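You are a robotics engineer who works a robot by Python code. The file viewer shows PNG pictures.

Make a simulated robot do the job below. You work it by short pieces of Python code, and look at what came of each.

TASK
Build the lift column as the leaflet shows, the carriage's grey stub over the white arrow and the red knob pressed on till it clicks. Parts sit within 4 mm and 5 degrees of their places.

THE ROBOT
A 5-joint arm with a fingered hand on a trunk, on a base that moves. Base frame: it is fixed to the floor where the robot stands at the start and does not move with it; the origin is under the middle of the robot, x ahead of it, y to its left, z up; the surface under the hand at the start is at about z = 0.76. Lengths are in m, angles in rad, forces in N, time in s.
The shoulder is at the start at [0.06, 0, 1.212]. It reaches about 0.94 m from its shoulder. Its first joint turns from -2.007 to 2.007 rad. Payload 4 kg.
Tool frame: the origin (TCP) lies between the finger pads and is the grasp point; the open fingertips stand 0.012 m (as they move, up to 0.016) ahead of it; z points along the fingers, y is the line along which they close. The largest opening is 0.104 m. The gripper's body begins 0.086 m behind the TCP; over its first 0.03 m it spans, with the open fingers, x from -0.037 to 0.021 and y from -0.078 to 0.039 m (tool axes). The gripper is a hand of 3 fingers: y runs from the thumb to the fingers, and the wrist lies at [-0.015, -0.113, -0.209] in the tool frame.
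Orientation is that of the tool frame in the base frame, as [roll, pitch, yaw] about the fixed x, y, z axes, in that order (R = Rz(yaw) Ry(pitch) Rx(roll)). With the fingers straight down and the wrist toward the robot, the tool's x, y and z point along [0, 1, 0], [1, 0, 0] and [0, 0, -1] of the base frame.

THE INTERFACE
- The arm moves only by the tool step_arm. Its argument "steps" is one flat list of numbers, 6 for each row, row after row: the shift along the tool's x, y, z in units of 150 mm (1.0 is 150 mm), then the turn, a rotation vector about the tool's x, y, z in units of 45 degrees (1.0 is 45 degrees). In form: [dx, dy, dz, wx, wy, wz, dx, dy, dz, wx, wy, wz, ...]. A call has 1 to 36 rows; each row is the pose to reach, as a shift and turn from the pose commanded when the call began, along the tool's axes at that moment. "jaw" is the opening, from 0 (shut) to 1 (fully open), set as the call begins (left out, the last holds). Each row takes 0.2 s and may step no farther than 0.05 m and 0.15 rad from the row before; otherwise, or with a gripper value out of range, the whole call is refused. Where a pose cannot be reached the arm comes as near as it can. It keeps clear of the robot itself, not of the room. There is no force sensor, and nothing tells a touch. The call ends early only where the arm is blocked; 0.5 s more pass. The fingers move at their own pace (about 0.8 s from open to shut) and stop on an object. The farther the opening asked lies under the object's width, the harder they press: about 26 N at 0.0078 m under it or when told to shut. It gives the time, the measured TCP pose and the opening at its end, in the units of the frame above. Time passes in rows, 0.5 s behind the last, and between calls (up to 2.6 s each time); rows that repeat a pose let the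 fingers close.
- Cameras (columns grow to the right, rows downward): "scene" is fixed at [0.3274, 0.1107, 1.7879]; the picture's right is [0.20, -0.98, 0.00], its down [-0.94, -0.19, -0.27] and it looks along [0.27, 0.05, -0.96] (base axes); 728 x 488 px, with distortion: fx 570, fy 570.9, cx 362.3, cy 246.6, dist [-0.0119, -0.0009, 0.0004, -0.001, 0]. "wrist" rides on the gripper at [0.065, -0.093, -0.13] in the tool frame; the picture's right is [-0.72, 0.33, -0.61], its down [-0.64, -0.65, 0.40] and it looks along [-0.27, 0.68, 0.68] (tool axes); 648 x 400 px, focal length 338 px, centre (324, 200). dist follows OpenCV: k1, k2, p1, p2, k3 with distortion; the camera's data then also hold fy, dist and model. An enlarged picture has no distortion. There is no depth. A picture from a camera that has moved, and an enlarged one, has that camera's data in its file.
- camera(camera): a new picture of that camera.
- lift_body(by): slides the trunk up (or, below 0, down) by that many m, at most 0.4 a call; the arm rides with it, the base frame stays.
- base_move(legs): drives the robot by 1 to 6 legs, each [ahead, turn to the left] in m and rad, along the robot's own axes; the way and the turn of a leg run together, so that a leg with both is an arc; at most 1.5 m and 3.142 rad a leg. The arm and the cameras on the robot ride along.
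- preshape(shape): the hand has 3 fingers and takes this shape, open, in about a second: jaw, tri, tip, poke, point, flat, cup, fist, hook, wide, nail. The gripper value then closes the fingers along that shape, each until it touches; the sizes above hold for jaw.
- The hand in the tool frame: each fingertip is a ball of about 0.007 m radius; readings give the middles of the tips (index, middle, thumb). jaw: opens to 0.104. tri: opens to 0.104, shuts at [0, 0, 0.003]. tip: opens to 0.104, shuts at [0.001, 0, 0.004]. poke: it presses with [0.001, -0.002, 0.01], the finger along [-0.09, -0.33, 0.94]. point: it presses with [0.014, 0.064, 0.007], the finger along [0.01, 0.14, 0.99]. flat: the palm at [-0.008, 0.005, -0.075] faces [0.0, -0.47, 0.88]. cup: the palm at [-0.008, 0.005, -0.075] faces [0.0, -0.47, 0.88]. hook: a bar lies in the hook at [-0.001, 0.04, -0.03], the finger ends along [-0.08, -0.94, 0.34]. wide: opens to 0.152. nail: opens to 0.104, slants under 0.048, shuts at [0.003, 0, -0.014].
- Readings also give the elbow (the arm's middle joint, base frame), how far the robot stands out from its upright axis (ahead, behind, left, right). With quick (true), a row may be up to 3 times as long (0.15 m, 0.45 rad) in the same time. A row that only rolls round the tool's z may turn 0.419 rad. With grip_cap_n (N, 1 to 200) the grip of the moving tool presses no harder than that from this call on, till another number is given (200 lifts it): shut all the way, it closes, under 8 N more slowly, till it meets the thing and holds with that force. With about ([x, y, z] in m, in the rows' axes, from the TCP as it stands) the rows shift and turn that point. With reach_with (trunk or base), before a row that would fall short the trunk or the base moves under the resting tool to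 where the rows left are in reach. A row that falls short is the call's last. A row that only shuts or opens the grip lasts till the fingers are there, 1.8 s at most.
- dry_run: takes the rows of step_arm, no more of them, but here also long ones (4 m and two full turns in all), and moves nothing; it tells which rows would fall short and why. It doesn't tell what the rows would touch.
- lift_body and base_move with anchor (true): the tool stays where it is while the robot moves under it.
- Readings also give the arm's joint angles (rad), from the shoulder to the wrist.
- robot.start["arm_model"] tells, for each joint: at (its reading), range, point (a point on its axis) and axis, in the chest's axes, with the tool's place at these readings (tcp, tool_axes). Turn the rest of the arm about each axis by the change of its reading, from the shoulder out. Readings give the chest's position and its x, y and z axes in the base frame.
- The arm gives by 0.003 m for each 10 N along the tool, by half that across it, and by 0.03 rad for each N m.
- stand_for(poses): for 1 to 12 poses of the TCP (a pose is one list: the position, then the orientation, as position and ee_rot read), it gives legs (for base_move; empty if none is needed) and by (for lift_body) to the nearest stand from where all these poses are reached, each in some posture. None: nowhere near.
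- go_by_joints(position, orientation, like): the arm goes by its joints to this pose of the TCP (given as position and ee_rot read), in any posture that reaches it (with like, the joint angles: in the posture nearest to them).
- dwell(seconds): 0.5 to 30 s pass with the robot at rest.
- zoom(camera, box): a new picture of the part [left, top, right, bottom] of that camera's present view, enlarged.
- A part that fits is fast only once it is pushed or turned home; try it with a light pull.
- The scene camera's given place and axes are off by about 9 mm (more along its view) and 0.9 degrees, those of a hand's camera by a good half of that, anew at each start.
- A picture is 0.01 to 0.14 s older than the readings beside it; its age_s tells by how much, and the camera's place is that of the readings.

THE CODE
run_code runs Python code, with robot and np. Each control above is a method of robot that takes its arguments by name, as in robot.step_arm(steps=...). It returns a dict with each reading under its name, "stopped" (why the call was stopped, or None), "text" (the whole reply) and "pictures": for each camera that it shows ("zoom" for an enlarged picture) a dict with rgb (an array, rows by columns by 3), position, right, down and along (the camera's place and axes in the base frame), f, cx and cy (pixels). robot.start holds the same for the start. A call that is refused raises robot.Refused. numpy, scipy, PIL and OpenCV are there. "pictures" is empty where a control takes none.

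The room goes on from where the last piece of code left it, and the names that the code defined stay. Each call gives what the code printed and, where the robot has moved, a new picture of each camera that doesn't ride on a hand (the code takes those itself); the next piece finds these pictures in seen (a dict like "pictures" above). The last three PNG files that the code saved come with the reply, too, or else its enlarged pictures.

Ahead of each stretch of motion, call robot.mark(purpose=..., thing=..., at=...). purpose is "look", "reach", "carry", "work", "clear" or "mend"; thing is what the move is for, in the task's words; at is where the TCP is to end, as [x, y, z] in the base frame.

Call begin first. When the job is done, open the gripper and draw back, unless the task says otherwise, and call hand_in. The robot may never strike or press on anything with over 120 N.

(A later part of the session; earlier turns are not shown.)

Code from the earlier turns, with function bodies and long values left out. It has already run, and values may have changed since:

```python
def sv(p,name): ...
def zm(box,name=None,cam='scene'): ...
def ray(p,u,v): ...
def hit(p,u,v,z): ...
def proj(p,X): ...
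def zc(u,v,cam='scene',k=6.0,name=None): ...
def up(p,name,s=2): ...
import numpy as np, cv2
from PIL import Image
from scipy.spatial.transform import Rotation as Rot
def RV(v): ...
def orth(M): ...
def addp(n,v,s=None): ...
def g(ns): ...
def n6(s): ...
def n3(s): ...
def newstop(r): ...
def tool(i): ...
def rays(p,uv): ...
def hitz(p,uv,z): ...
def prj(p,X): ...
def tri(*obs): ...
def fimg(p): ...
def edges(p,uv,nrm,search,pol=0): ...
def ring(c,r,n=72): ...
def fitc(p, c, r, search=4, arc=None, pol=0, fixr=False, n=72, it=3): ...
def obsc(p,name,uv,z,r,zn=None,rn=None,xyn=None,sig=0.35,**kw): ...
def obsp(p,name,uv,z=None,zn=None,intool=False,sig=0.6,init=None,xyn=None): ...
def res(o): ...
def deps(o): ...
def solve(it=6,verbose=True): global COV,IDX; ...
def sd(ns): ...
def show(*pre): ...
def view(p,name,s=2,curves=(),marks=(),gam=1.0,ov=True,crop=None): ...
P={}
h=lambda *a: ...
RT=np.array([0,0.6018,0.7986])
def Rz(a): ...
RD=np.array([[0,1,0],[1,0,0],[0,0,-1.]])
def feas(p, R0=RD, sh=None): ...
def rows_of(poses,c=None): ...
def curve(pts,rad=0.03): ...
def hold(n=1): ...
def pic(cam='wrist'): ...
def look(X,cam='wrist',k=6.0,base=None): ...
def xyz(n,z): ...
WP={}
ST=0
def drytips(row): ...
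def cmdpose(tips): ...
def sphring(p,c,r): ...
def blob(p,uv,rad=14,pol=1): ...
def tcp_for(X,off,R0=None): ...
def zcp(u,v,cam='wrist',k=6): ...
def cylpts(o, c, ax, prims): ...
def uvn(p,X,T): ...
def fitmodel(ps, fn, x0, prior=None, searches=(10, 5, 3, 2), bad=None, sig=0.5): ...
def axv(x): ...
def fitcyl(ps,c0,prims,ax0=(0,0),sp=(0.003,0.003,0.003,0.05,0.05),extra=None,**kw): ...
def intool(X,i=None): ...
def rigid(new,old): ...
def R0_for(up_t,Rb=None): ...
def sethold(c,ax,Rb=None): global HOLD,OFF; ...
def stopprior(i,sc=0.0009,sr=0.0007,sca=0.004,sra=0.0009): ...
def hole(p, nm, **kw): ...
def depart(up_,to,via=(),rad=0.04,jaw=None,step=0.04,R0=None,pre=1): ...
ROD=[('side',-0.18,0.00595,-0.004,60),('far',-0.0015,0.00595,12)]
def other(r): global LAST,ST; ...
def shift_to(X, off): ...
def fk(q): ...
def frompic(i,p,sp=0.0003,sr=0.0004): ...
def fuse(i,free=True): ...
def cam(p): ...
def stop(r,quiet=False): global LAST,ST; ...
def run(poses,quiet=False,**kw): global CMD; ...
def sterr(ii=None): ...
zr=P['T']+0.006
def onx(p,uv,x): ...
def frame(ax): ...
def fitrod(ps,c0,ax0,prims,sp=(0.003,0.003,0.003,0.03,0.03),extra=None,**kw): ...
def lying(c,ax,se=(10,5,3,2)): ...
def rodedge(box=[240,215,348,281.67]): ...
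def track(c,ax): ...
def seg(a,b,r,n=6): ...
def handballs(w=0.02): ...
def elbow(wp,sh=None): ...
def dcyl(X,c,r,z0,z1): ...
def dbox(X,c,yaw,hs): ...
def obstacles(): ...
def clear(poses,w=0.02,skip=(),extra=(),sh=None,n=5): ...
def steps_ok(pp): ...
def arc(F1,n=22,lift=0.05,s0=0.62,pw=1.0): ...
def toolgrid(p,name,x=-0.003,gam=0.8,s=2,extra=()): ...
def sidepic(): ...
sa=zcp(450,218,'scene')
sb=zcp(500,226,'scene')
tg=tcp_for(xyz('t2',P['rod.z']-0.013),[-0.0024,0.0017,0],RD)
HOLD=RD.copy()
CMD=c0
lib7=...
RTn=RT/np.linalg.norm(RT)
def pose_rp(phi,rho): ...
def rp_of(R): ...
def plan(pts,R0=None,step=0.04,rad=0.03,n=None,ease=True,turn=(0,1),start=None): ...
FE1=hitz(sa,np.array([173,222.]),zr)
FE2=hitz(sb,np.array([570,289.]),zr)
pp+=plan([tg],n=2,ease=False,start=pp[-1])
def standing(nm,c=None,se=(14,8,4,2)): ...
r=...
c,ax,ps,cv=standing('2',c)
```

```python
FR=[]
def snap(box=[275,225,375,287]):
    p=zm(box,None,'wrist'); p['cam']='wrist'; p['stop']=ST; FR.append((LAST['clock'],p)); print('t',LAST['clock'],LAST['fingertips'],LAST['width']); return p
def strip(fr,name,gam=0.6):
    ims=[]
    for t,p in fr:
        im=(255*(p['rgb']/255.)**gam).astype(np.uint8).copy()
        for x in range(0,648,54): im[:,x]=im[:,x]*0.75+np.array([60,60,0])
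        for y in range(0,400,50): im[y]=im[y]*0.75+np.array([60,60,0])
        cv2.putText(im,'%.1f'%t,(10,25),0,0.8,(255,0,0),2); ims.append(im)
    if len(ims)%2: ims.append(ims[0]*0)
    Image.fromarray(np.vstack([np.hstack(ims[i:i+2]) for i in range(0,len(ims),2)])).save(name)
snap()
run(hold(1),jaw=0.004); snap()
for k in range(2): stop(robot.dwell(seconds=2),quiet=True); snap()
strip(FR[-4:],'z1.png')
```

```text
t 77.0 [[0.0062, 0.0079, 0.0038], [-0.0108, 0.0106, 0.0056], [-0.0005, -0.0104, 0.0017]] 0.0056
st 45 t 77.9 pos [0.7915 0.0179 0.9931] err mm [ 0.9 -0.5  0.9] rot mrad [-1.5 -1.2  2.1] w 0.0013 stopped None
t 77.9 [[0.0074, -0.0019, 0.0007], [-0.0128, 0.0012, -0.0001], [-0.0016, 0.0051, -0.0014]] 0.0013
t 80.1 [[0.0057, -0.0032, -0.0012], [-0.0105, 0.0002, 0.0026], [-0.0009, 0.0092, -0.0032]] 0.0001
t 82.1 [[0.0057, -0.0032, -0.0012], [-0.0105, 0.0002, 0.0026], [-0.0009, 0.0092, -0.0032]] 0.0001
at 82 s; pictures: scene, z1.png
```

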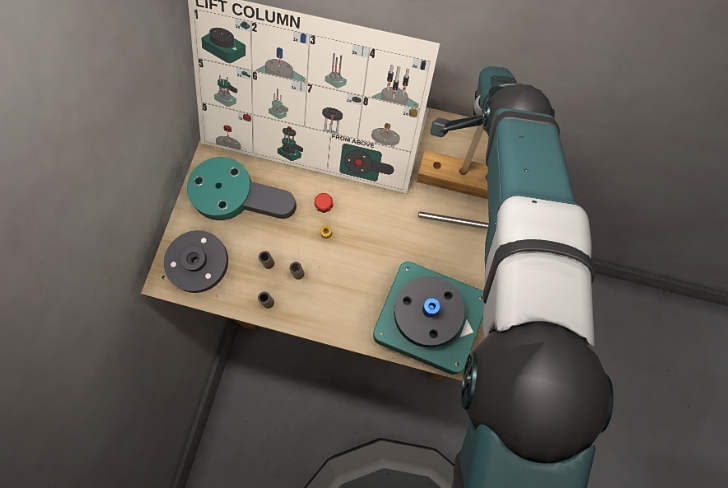

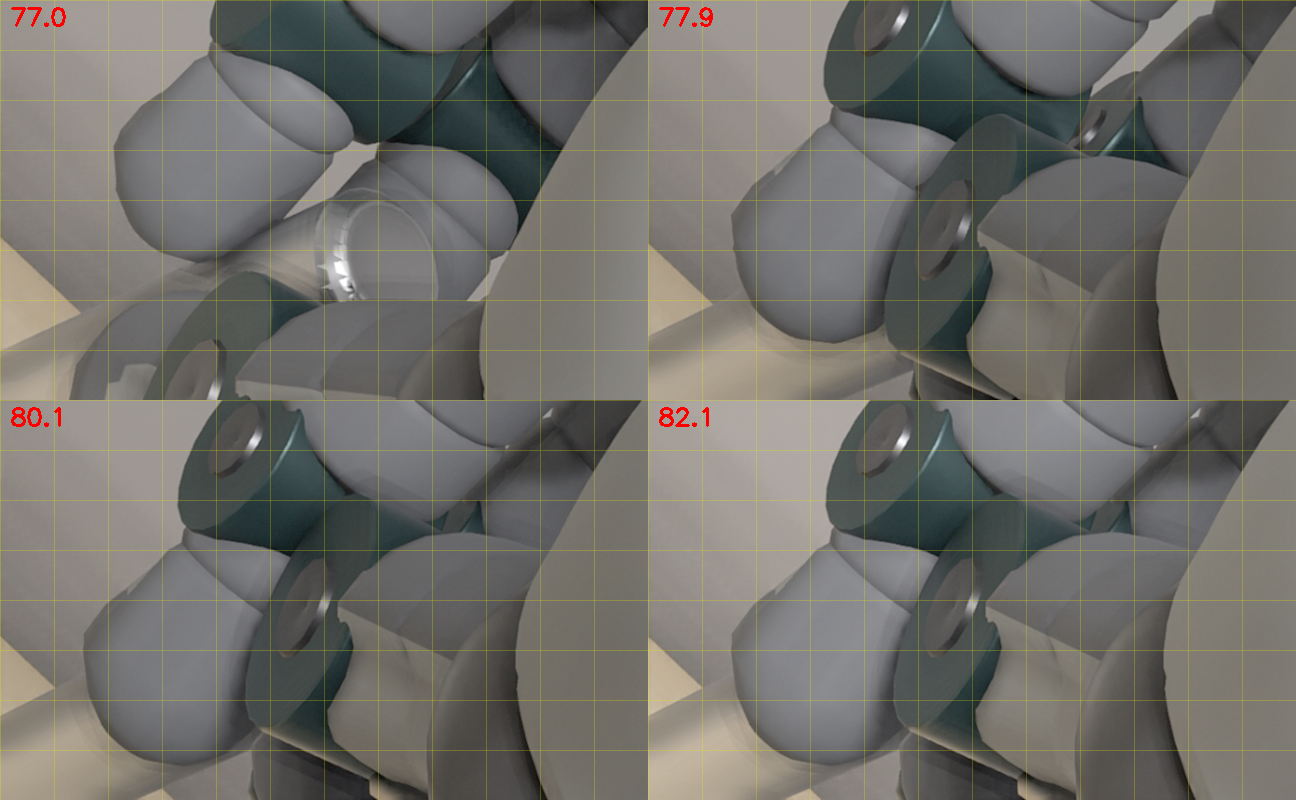

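```python
robot.mark(purpose='mend',thing='second rod',at=[float(x) for x in xyz('t2',0.968)])
run(hold(1),jaw=0.22); print(LAST['fingertips'])
c,ax,ps,cv=standing('2')
tg=shift_to(c,[-0.003,0.002,-0.017]); run(plan([tg],n=3))
c,ax,ps,cv=standing('2',c)
run(hold(1),jaw=0.03); FR=[]; snap([285,220,385,282])
run(plan([CMD[0]+[0,0,0.015]],n=2),quiet=True); snap([285,220,385,282])
for k in range(4): stop(robot.dwell(seconds=1.5),quiet=True); snap([285,220,385,282])
strip(FR,'z1.png')
```

```text
st 48 t 83.6 pos [0.7883 0.0177 0.9937] err mm [-2.3 -0.7  1.5] rot mrad [-1.8  2.1  1.8] w 0.0213 stopped None
[[0.0064, 0.0126, 0.0024], [-0.012, 0.0194, 0.0039], [-0.0006, -0.0199, 0.003]]
fit: n 114 inl 67 rms px 0.56 sd [0.6149 0.3545 0.8194 4.6291 2.7304]
top [0.7945 0.0179 0.9844] [-0.0037  0.0118  0.9999] tool [0.174  6.2161 9.3244]
st 49 t 84.7 pos [0.7922 0.0185 0.9902] err mm [-2.5 -3.1 24.3] rot mrad [  1.  -30.   -3.6] w 0.0213 stopped None
fit: n 181 inl 133 rms px 0.34 sd [0.4198 0.2731 0.528  4.9806 2.9763]
top [0.7997 0.0198 0.9755] [0.0135 0.0358 0.9993] tool [ 1.2699  7.0479 14.9264]
st 50 t 86.2 pos [0.7946 0.0214 0.9656] err mm [-0.1 -0.1 -0.3] rot mrad [-0.4  0.1 -0. ] w 0.0028 stopped None
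t 86.2 [[0.0061, 0.0082, 0.004], [-0.0109, 0.0093, 0.0042], [0.0009, -0.0102, 0.0036]] 0.0028
t 87.0 [[0.0061, 0.0082, 0.004], [-0.0109, 0.0093, 0.0042], [0.0009, -0.0102, 0.0036]] 0.0028
t 88.5 [[0.0061, 0.0082, 0.004], [-0.0109, 0.0093, 0.0042], [0.0009, -0.0102, 0.0036]] 0.0028
t 90.0 [[0.0061, 0.0082, 0.004], [-0.0109, 0.0093, 0.0042], [0.0009, -0.0102, 0.0036]] 0.0028
t 91.5 [[0.0061, 0.0082, 0.004], [-0.0109, 0.0093, 0.0042], [0.0009, -0.0102, 0.0036]] 0.0028
t 93.0 [[0.0061, 0.0082, 0.004], [-0.0109, 0.0093, 0.0042], [0.0009, -0.0102, 0.0036]] 0.0028
at 93 s; pictures: scene, z1.png
```

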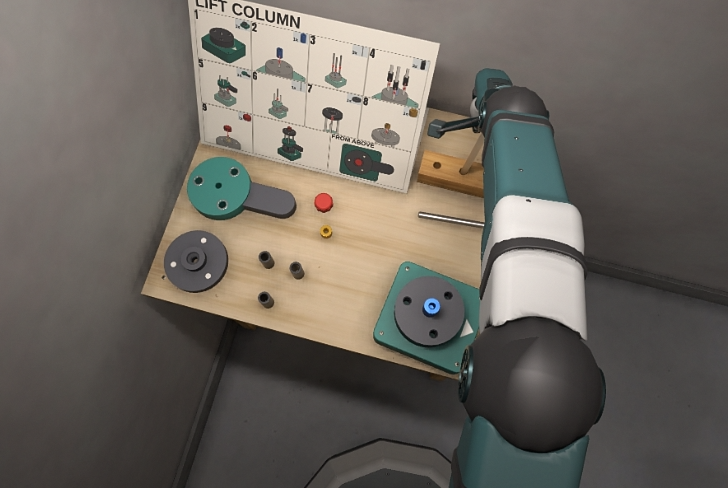

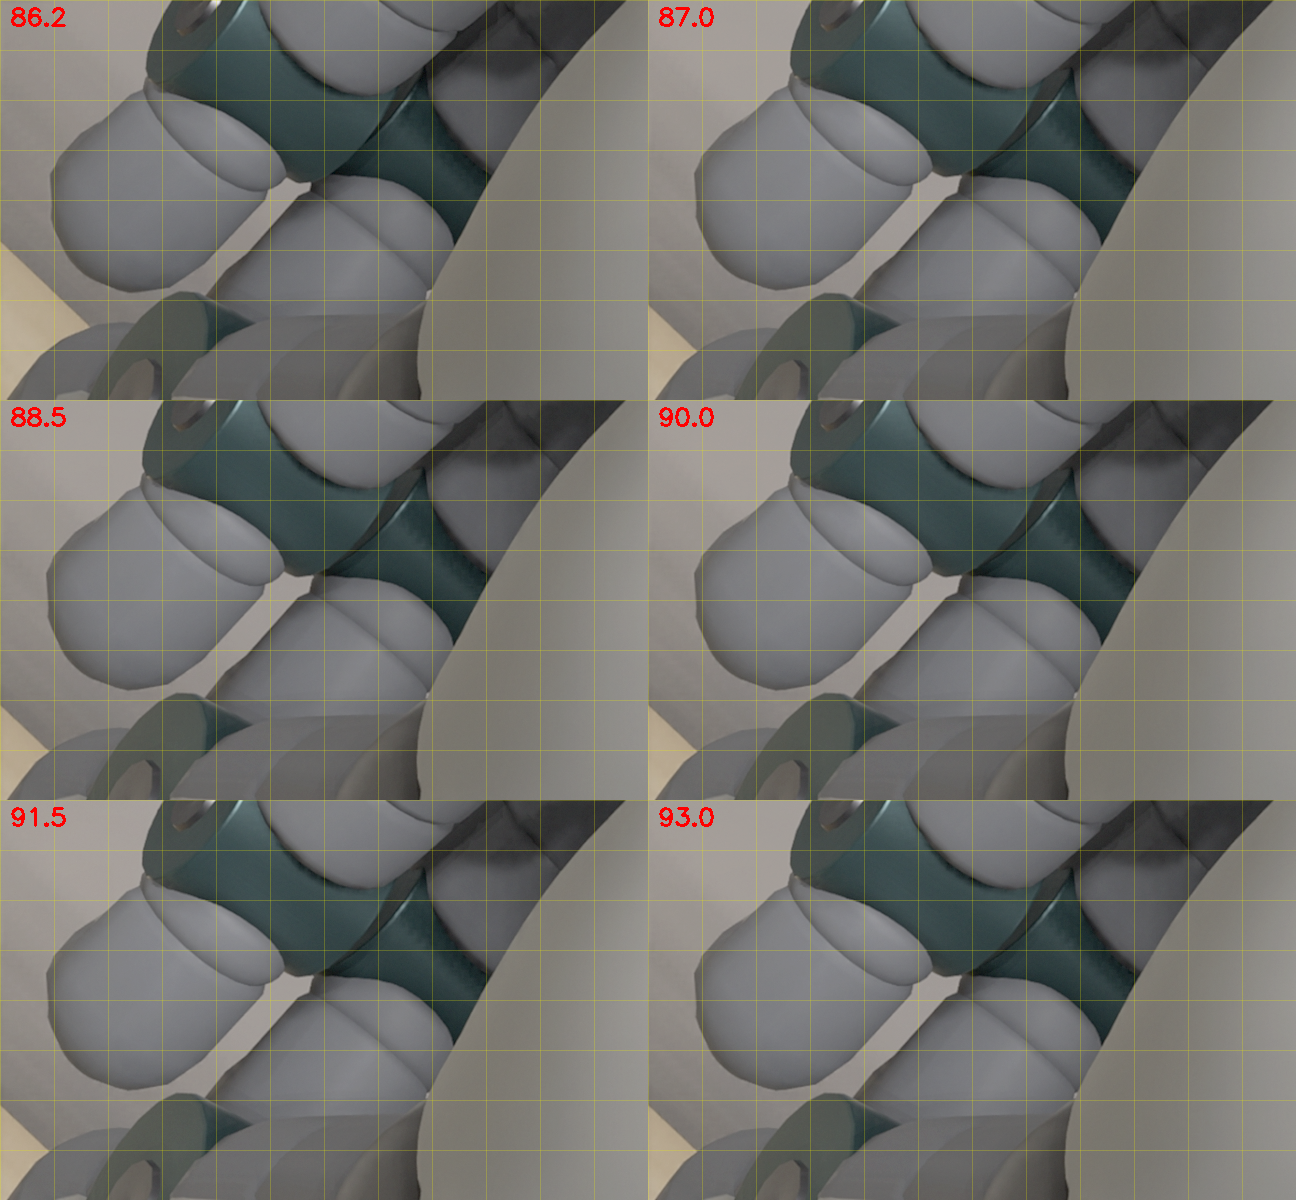

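```python
up(WP,'w.png'); sa=zcp(480,150,'scene',5); up(sa,'z1.png')
w1=zcp(290,300,k=2.5); view(w1,'z2.png',gam=0.7,curves=[ring(xyz('r2','rack.z'),0.0079),ring(xyz('r1','rack.z'),0.0079),ring(xyz('r3','rack.z'),0.0079),ring(xyz('t2','rod.z'),0.006)])
print(CMD[0],LAST['position'])
```

```text
[0.7947 0.0216 0.9809] [0.796, 0.02, 0.9817]
at 93 s; pictures: w.png, z1.png, z2.png
```

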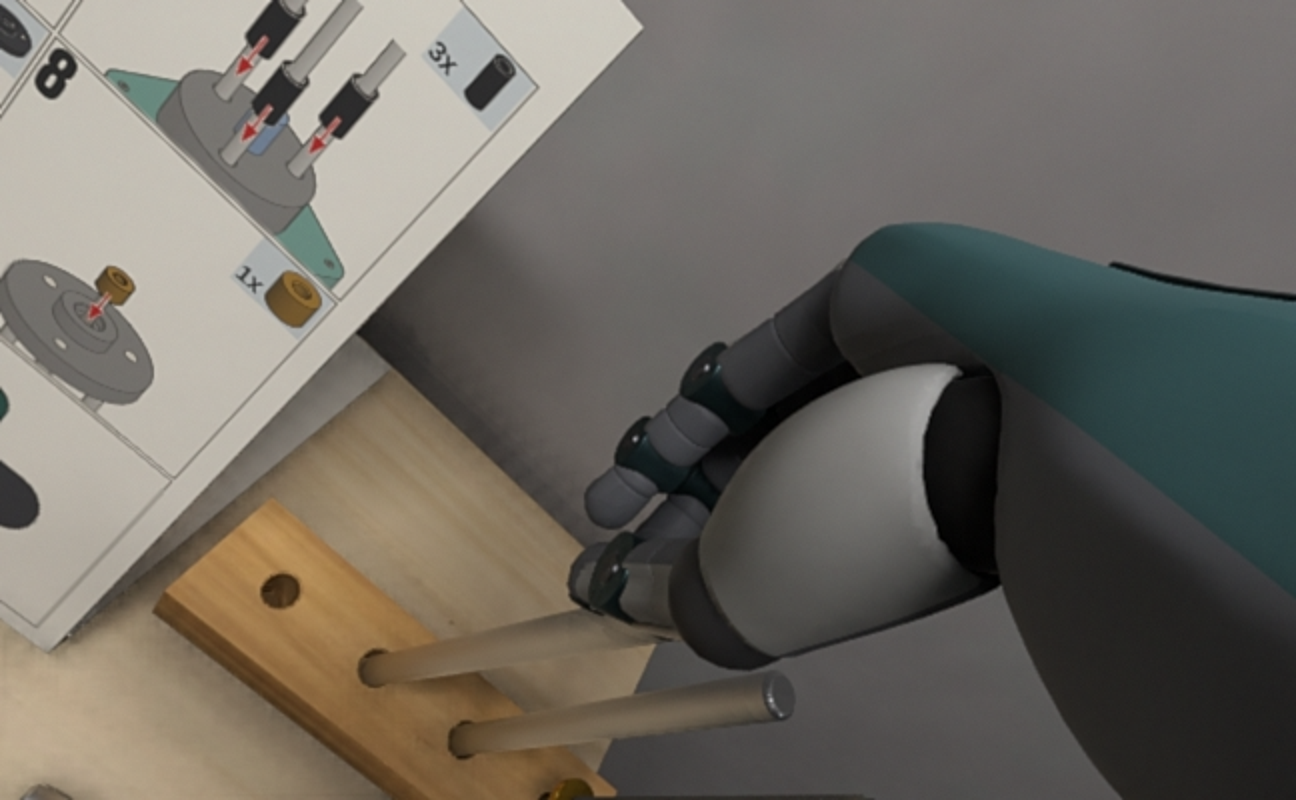

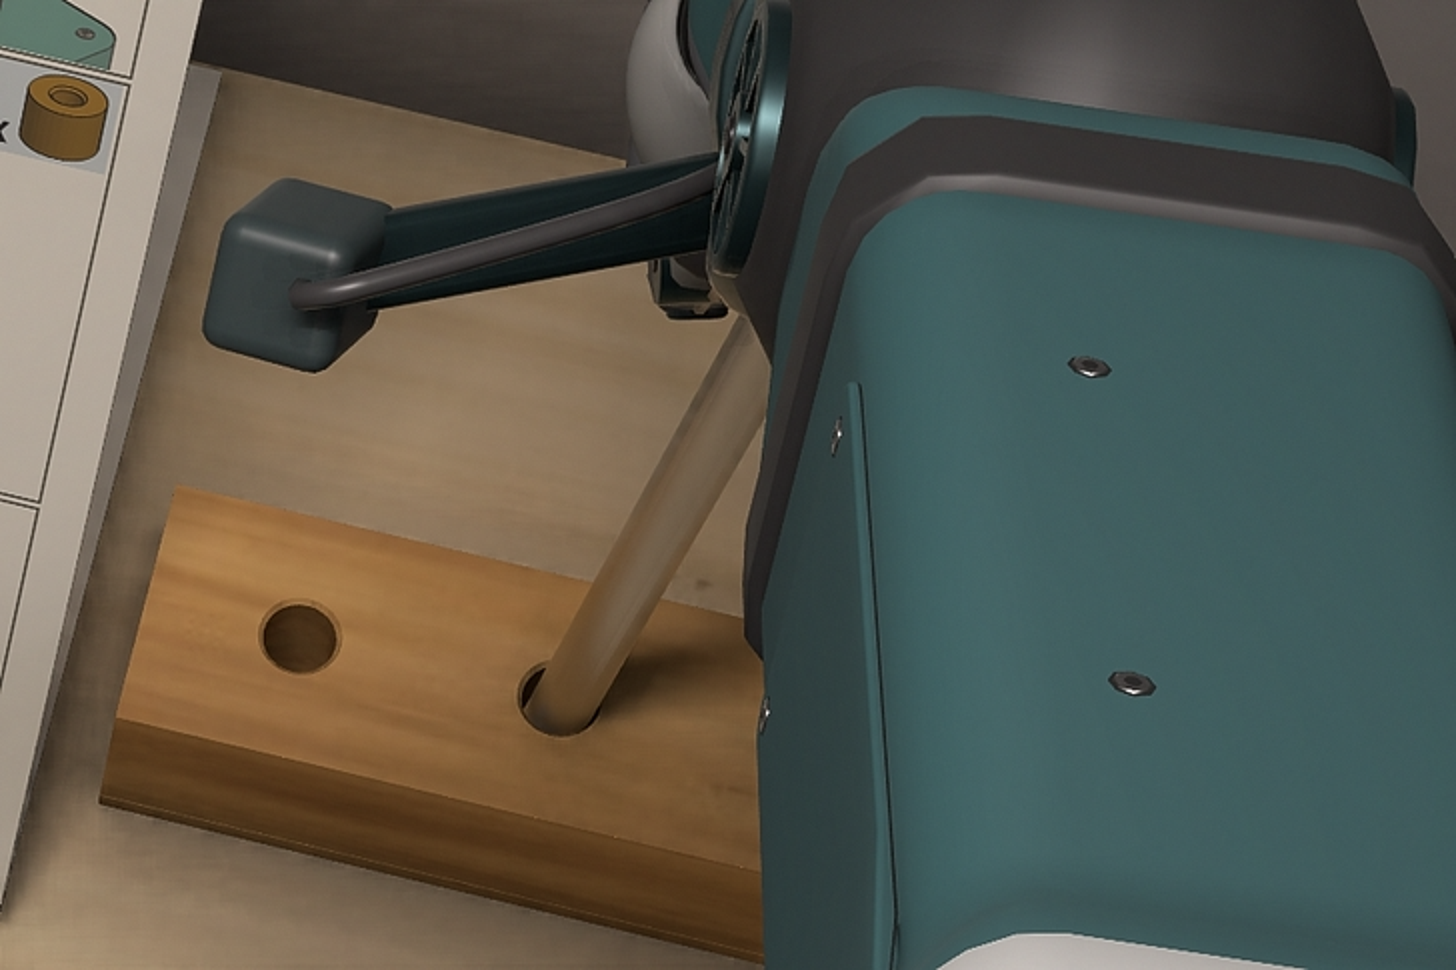

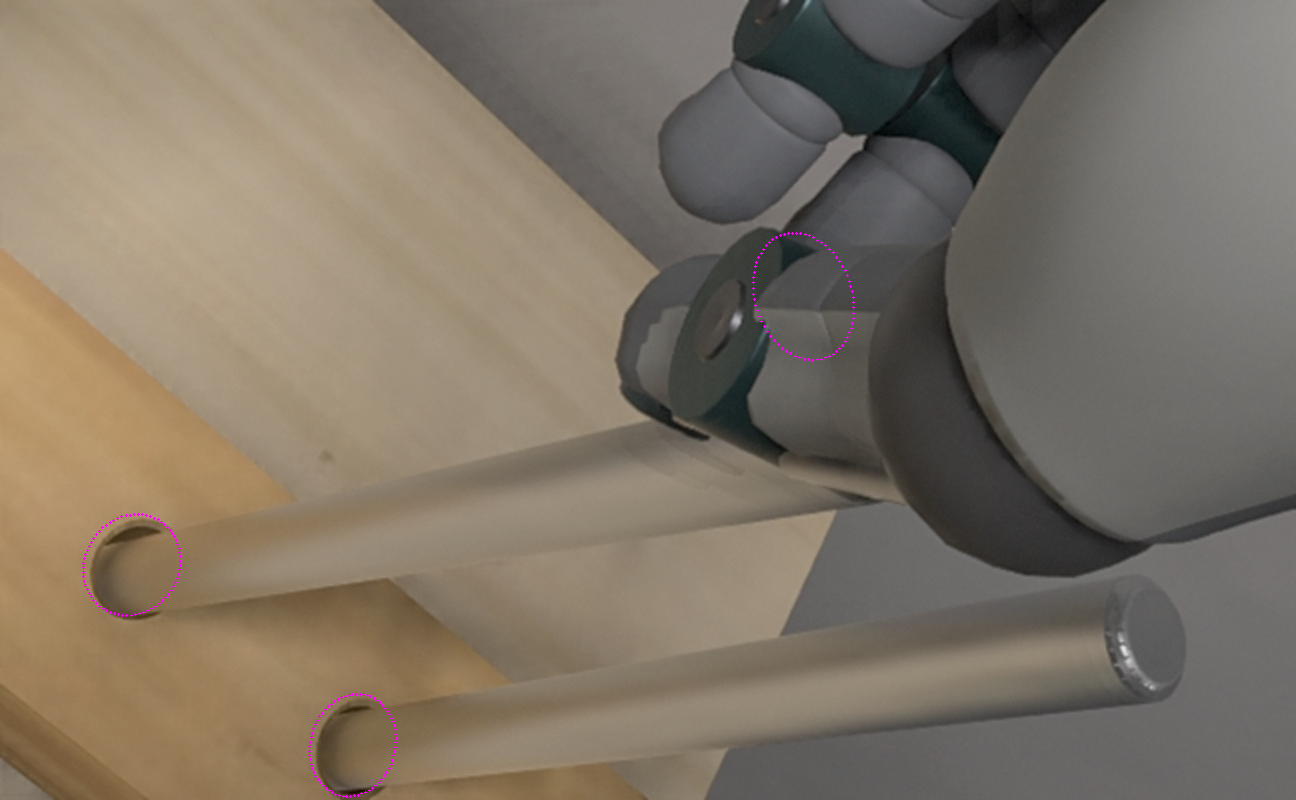

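```python
run(plan([CMD[0]+[0,0,0.022],CMD[0]+[-0.003,-0.008,0.034]],n=4,rad=0.008))
run(hold(1),jaw=0.25,quiet=True); print(LAST['fingertips'])
w1=zcp(290,300,k=2.5); view(w1,'z2.png',gam=0.7,curves=[ring(xyz('r2','rack.z'),0.0079),ring(xyz('t2','rod.z'),0.006)])
sa=zcp(480,150,'scene',5); up(sa,'z1.png')
```

```text
st 56 t 94.0 pos [0.7925 0.0132 1.0142] err mm [ 0.8 -0.3 -0.7] rot mrad [-0.8 -1.8  1.4] w 0.0028 stopped None
[[0.0052, 0.0198, 0.0038], [-0.0109, 0.0199, 0.0047], [-0.0005, -0.0209, 0.0024]]
at 95 s; pictures: scene, z2.png, z1.png
```

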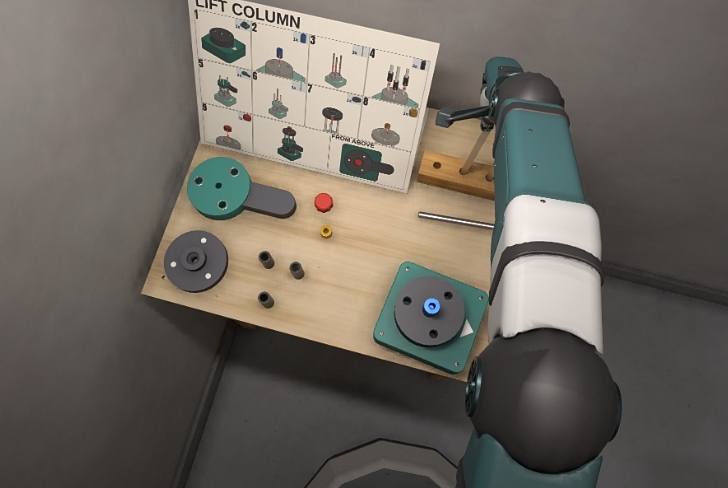

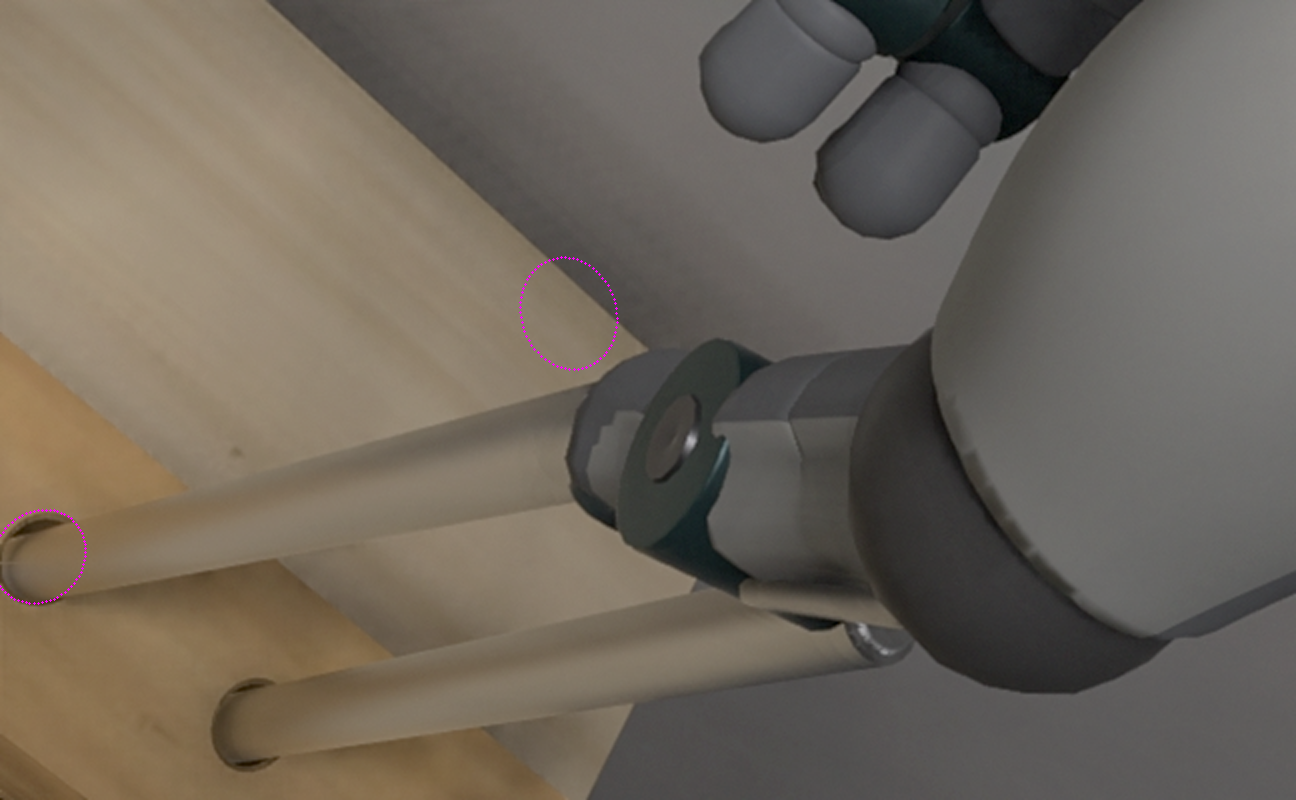

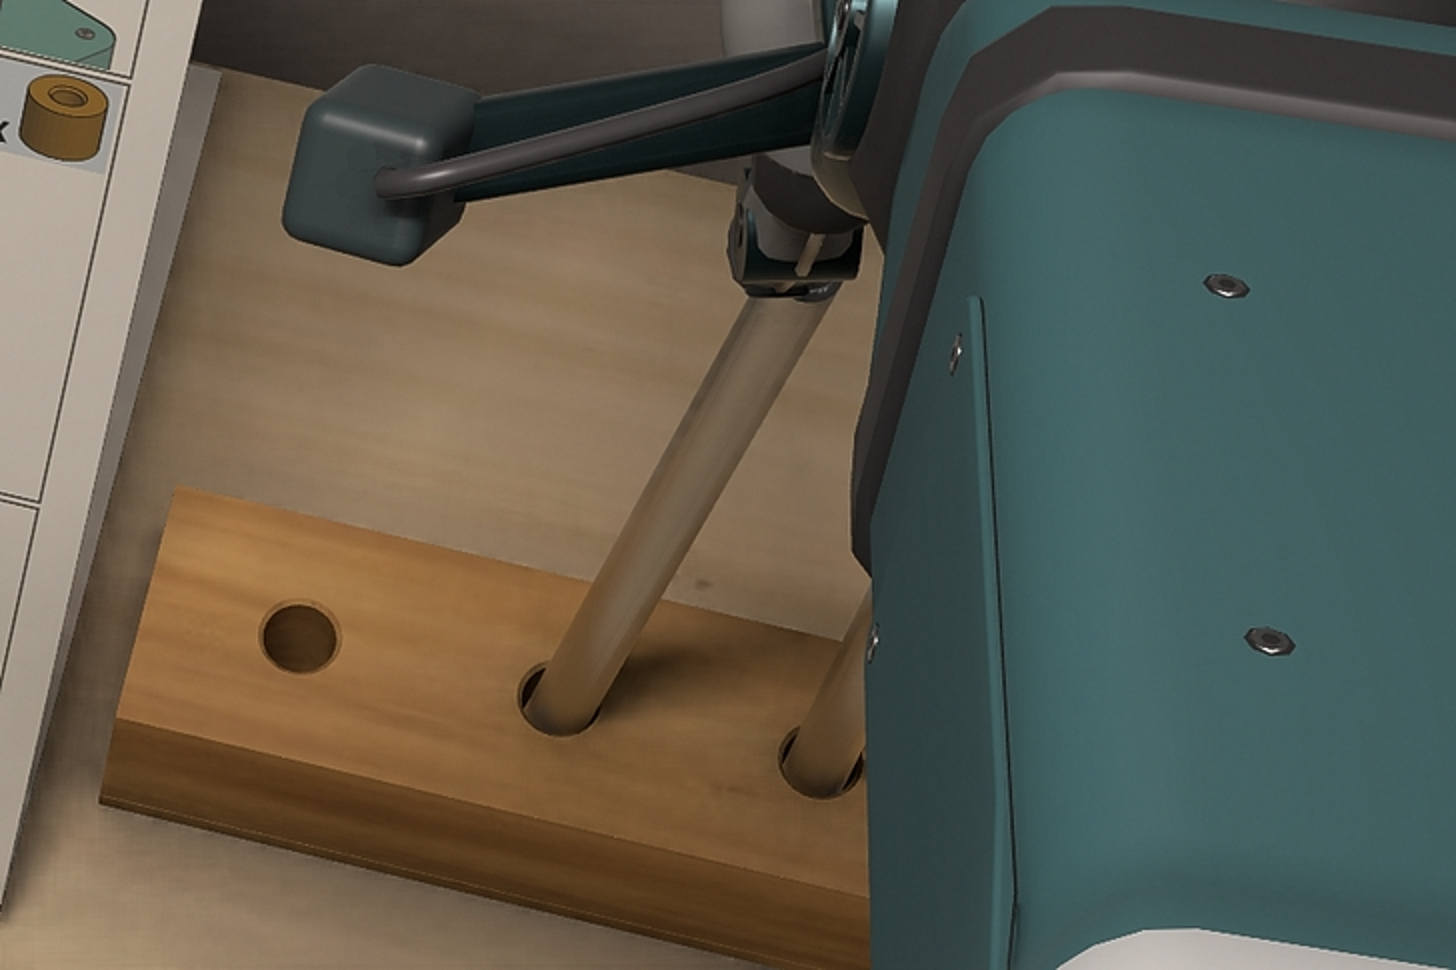

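```python
def lineplane(p,uv1,uv2):
    o,d=rays(p,np.array([uv1,uv2],float)); n=np.cross(d[0],d[1]); return o,n/np.linalg.norm(n)
def line2(p1,a1,b1,p2,a2,b2,z):
    (o1,n1),(o2,n2)=lineplane(p1,a1,b1),lineplane(p2,a2,b2); ax=np.cross(n1,n2); ax/=np.linalg.norm(ax)*np.sign(ax[2])
    return np.linalg.solve(np.array([n1,n2,[0,0,1.]]),[n1@o1,n2@o2,z]),ax
c,ax=line2(w1,h(100,554),h(560,448),sa,h(585,667),h(778,315),P['rod.z']); print(c,ax)
c,ax,cv=fitcyl([w1,sa],c,[('side',-0.175,0.00595,-0.025,60)],ax0=ax[:2],sp=(0.003,0.003,0.0001,0.02,0.02),searches=(6,3,2)); print(c,ax,c-ax*0.182,xyz('r2','rack.z'),intool(c)*1e3)
view(w1,'z1.png',gam=0.7,curves=[cv[0]]); view(sa,'z2.png',curves=[cv[1],ring(c,0.006)])
```

```text
[0.7823 0.0069 0.9852] [-0.0354 -0.0518  0.998 ]
fit: n 239 inl 234 rms px 0.30 sd [0.1059 0.0712 0.1    1.0007 0.6788]
[0.783  0.0061 0.9852] [-0.033  -0.057   0.9978] [0.789  0.0165 0.8036] [0.7906 0.0173 0.8032] [-7.1706 -9.7378 29.0611]
at 95 s; pictures: z1.png, z2.png
```

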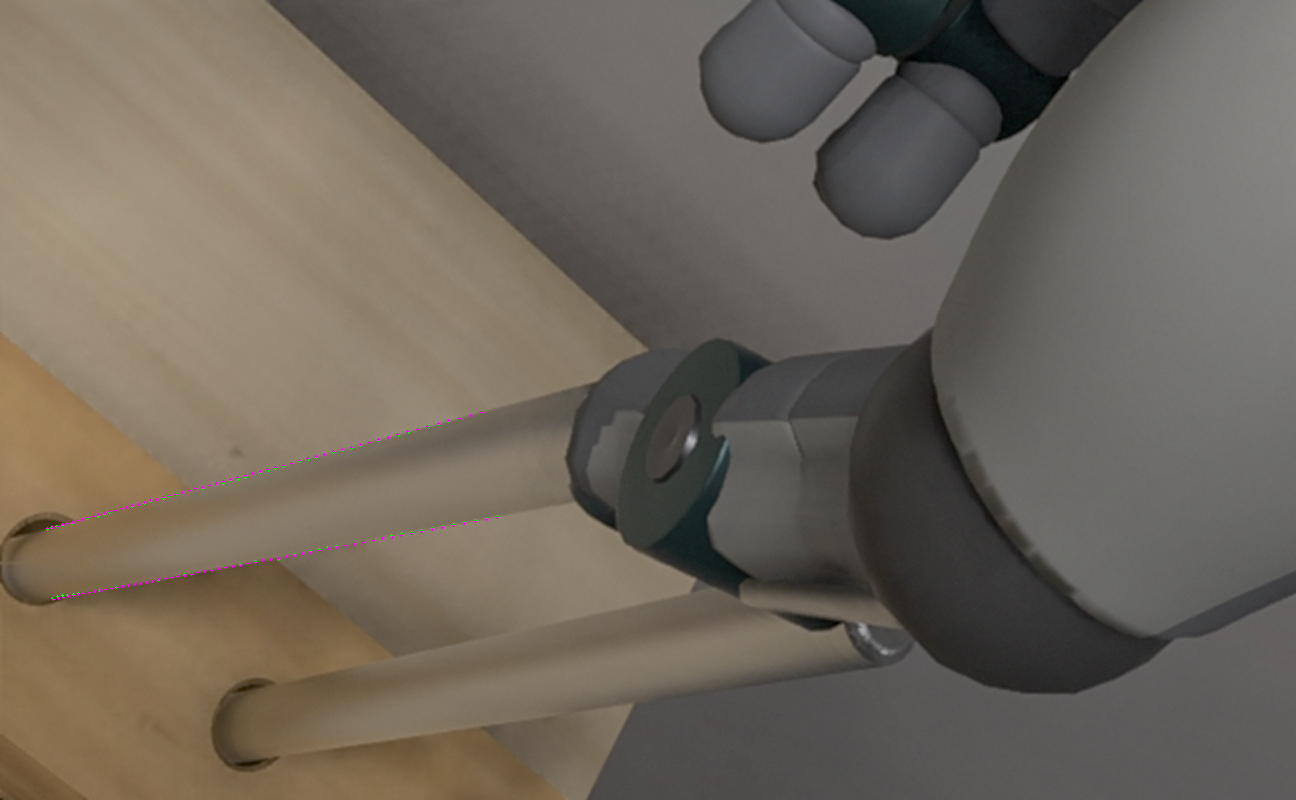

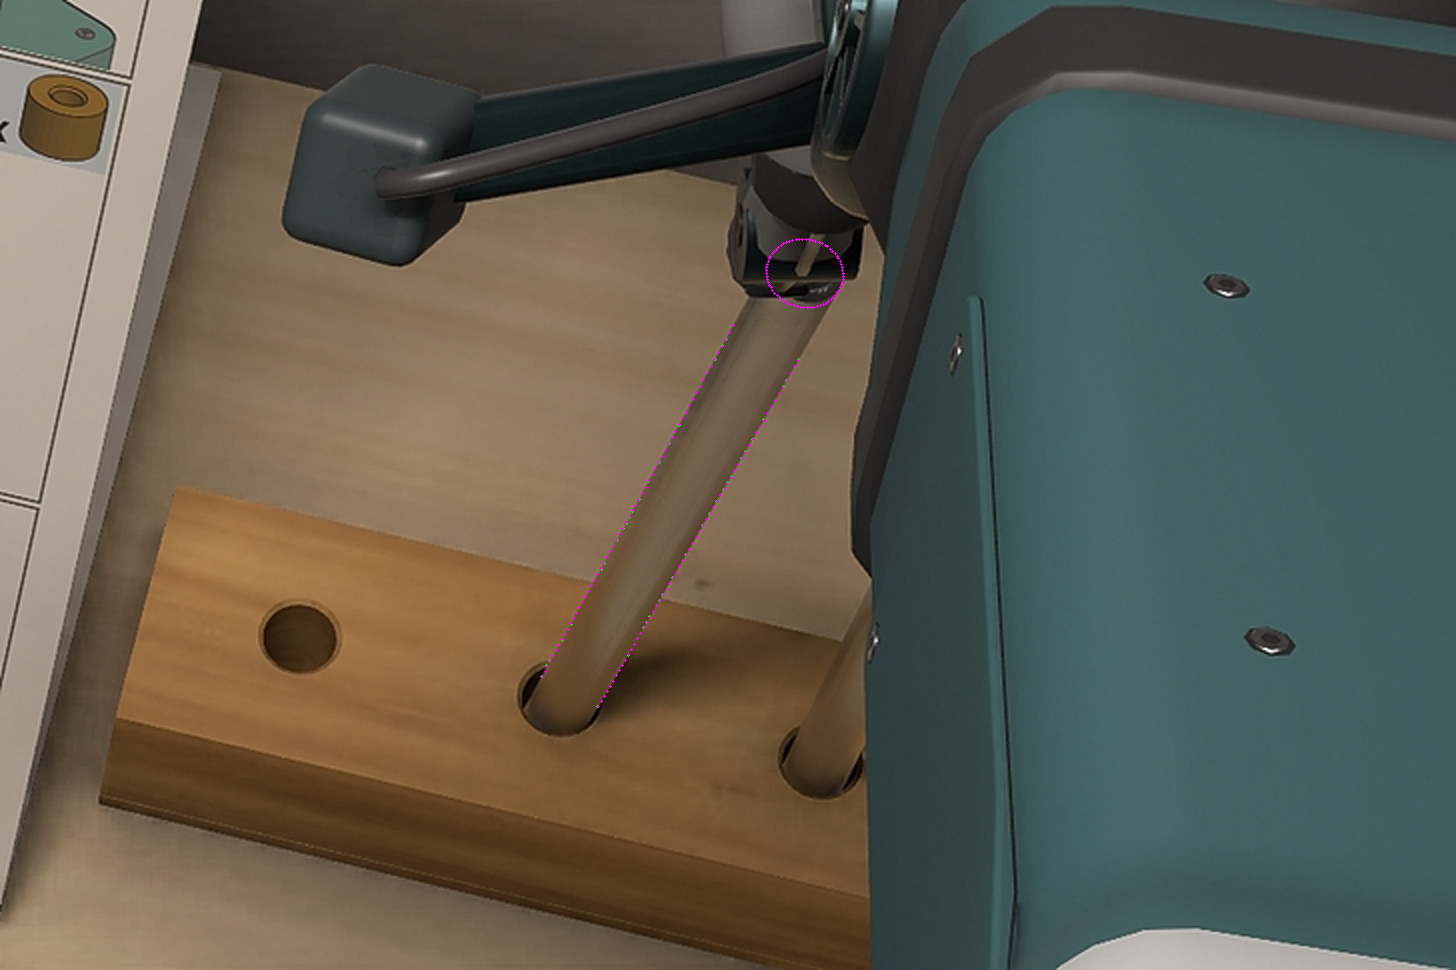

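```python
tg=shift_to(c-ax*0.0205,[-0.0025,0.001,0.0035])
run(plan([[tg[0],tg[1],CMD[0][2]-0.01],tg],rad=0.008,n=6))
w1=look(c+[0,0,-0.02],k=4); w2=look(c-ax*0.12,k=4)
c,ax,cv=fitcyl([w1,w2],c,ROD,ax0=ax[:2],sp=(0.002,0.002,0.001,0.003,0.003),searches=(12,6,3,2)); print(c,ax,intool(c)*1e3,intool(c-ax*0.0205)*1e3)
view(w1,'z1.png',gam=0.7,curves=[cv[0]])
```

```text
st 58 t 96.6 pos [0.7818 0.0099 0.9689] err mm [ 0.1 -0.2  0. ] rot mrad [-3.  -1.   3.6] w 0.0233 stopped None
fit: n 170 inl 157 rms px 0.21 sd [0.1578 0.1206 0.1791 1.5976 1.3827]
[0.7835 0.005  0.9856] [-0.031  -0.058   0.9978] [ -4.9514   1.7657 -16.7042] [-3.6987  2.3756  3.7484]
at 97 s; pictures: scene, z1.png
```

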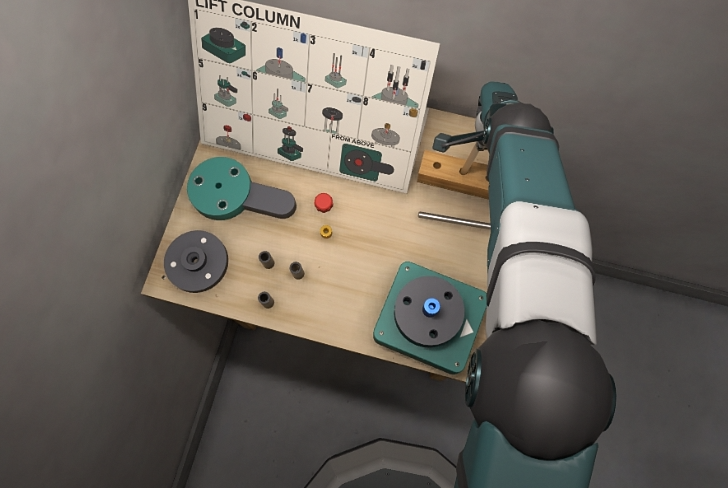

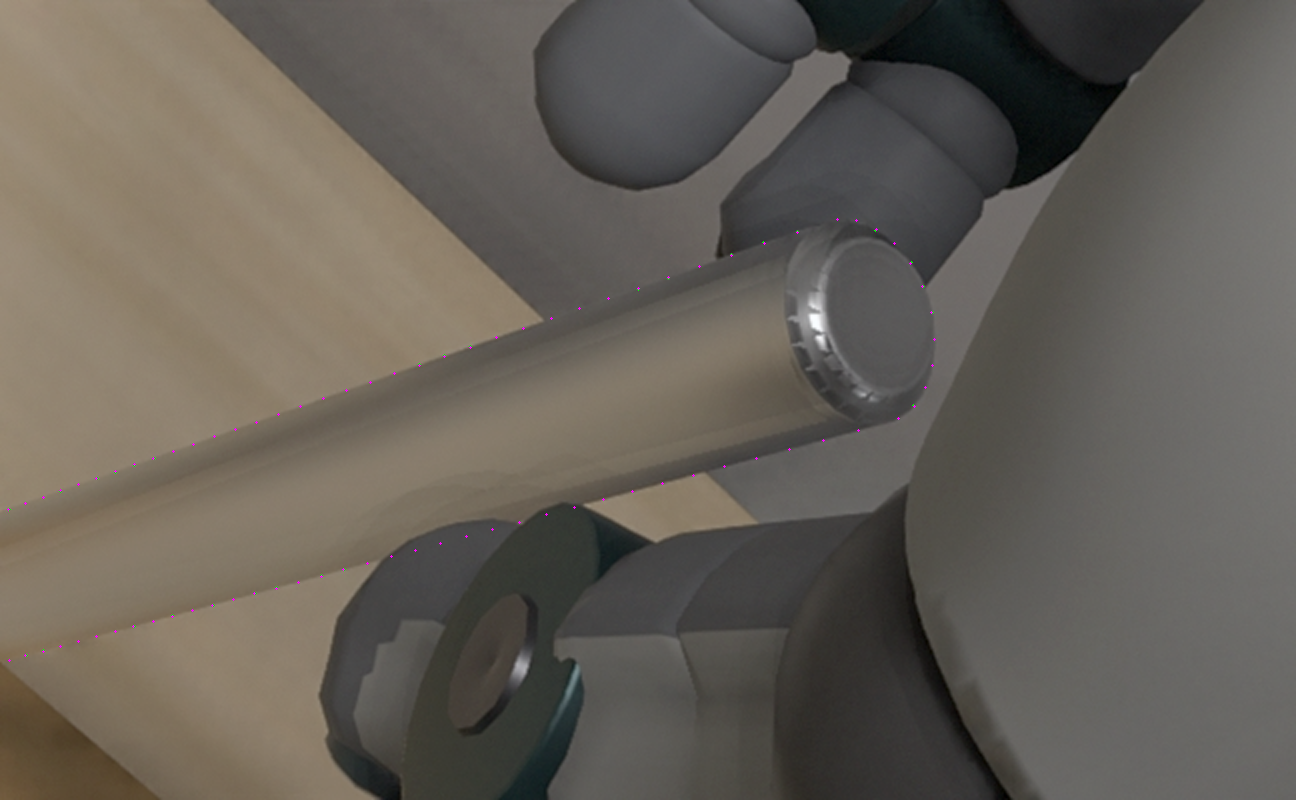

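```python
BOX=[285,220,385,282]; FR=[]
run(hold(1),jaw=0.03); snap(BOX)
ft=np.array(LAST['fingertips'])
if abs(ft[0,1]-ft[1,1])<0.005 and LAST['width']>0.0035:
    tg=tcp_for(xyz('r2',CMD[0][2]),[-0.0035,0.002,0])
    run(plan([tg,tg+[0,0,0.012]],rad=0.005,n=4)); snap(BOX)
    for k in range(4): stop(robot.dwell(seconds=1.5),quiet=True); snap(BOX)
strip(FR,'z1.png')
```

```text
st 59 t 97.9 pos [0.7818 0.0099 0.9689] err mm [ 0.1 -0.2  0.1] rot mrad [-3.  -1.5  3.6] w 0.0059 stopped None
t 97.9 [[0.006, 0.0071, 0.0028], [-0.0105, 0.0117, 0.0035], [-0.0001, -0.0074, 0.002]] 0.0059
st 60 t 99.2 pos [0.7887 0.0208 0.9811] err mm [0.1 0.1 0.3] rot mrad [0.6 0.5 1. ] w 0.0057 stopped None
t 99.2 [[0.0057, 0.0059, 0.0027], [-0.0105, 0.0107, 0.0033], [0.0014, -0.0079, 0.0018]] 0.0057
t 100.7 [[0.0063, 0.0045, 0.0022], [-0.0117, 0.0122, 0.0039], [0.0007, -0.008, 0.0019]] 0.006
t 102.2 [[0.0063, 0.0045, 0.0022], [-0.0106, 0.0112, 0.0042], [0.0004, -0.0076, 0.0029]] 0.0049
t 103.7 [[0.0055, 0.0062, 0.0022], [-0.0106, 0.0112, 0.0042], [-0.0004, -0.0082, 0.0016]] 0.0049
t 105.2 [[0.0055, 0.0062, 0.0022], [-0.0106, 0.0112, 0.0042], [-0.0001, -0.009, 0.0033]] 0.0031
at 105 s; pictures: scene, z1.png
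```

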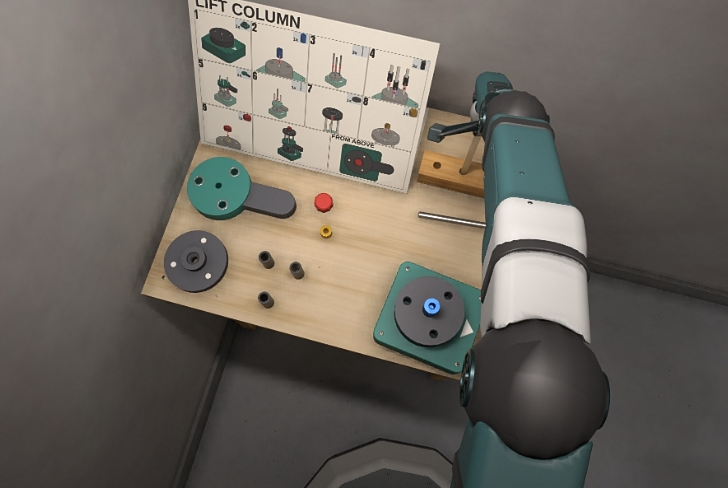

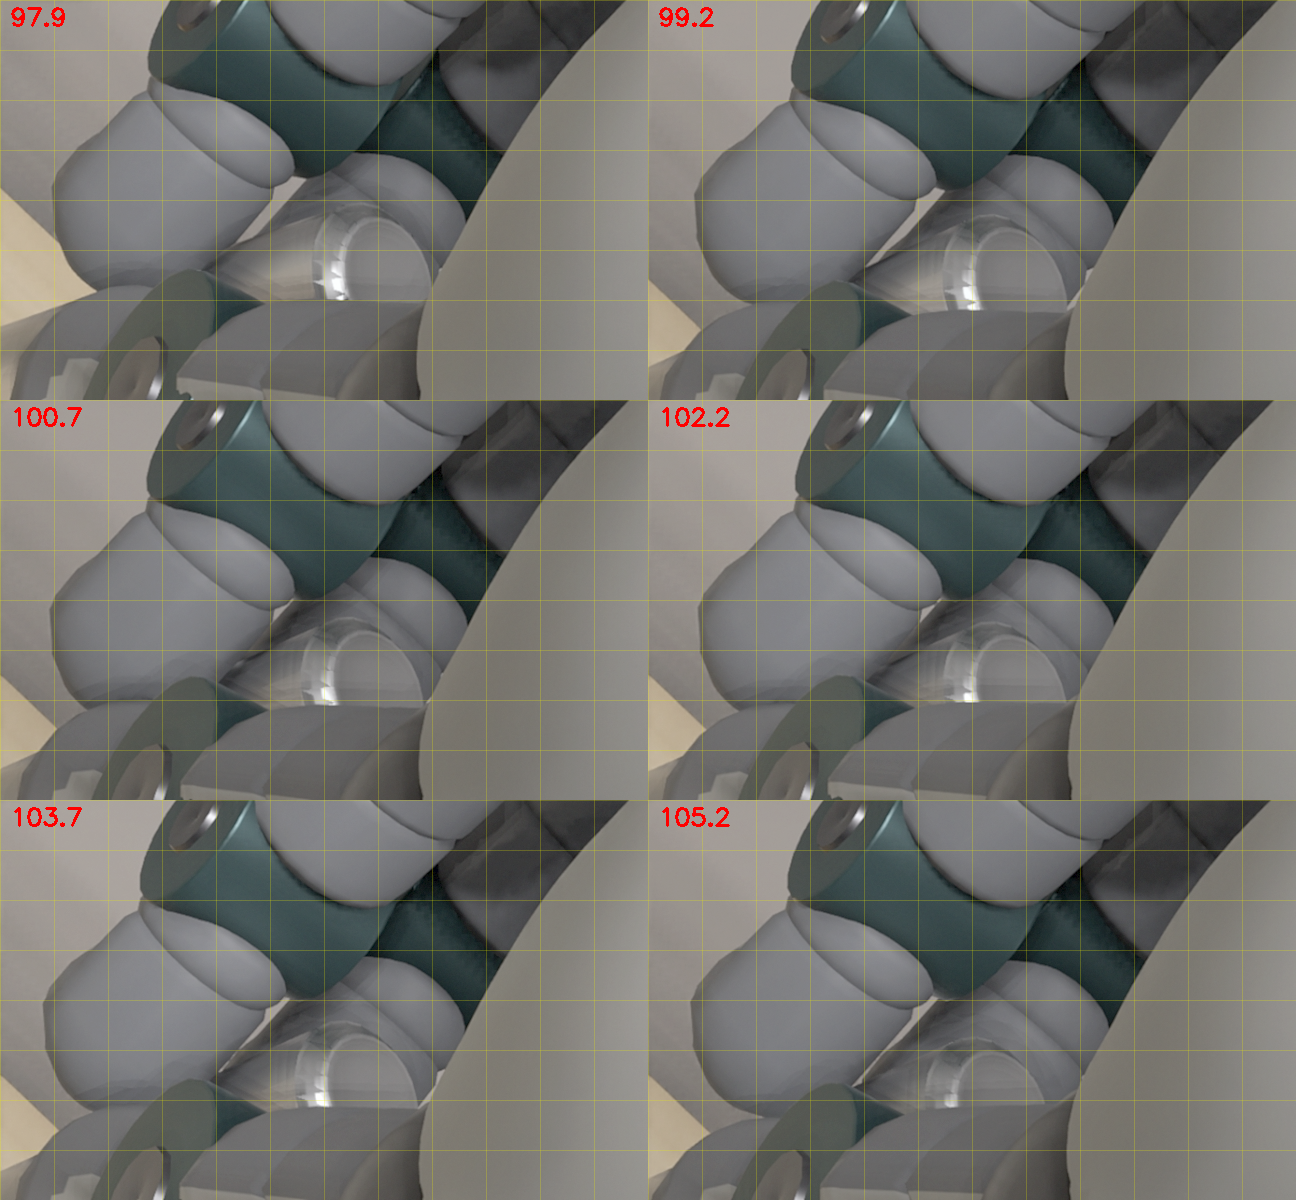

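```python
FR=[]
run(plan([CMD[0]+[0,0,-0.011]],n=2))
run(hold(1),jaw=0.12,quiet=True); print(LAST['fingertips'])
c,ax,ps,cv=standing('2')
view(ps[0],'z2.png',gam=0.7,curves=[cv[0]])
q=intool(c)
if abs(q[0]+3)<2.5 and abs(q[1]-1.5e-3)<0.004 or True:
    print(q)
```

```text
st 65 t 106.1 pos [0.7886 0.0209 0.9712] err mm [-0.   0.2  1.3] rot mrad [ 0.5 -0.9  0.3] w 0.0043 stopped None
[[0.0053, 0.0123, 0.0044], [-0.0111, 0.0143, 0.0038], [0.0002, -0.0138, 0.0033]]
fit: n 119 inl 94 rms px 0.30 sd [0.3216 0.2317 0.3455 3.0111 2.1562]
top [0.7903 0.018  0.9889] [0.0101 0.0011 0.9999] tool [ -3.039    1.3116 -20.2073]
[-0.003   0.0013 -0.0202]
at 108 s; pictures: scene, z2.png
```

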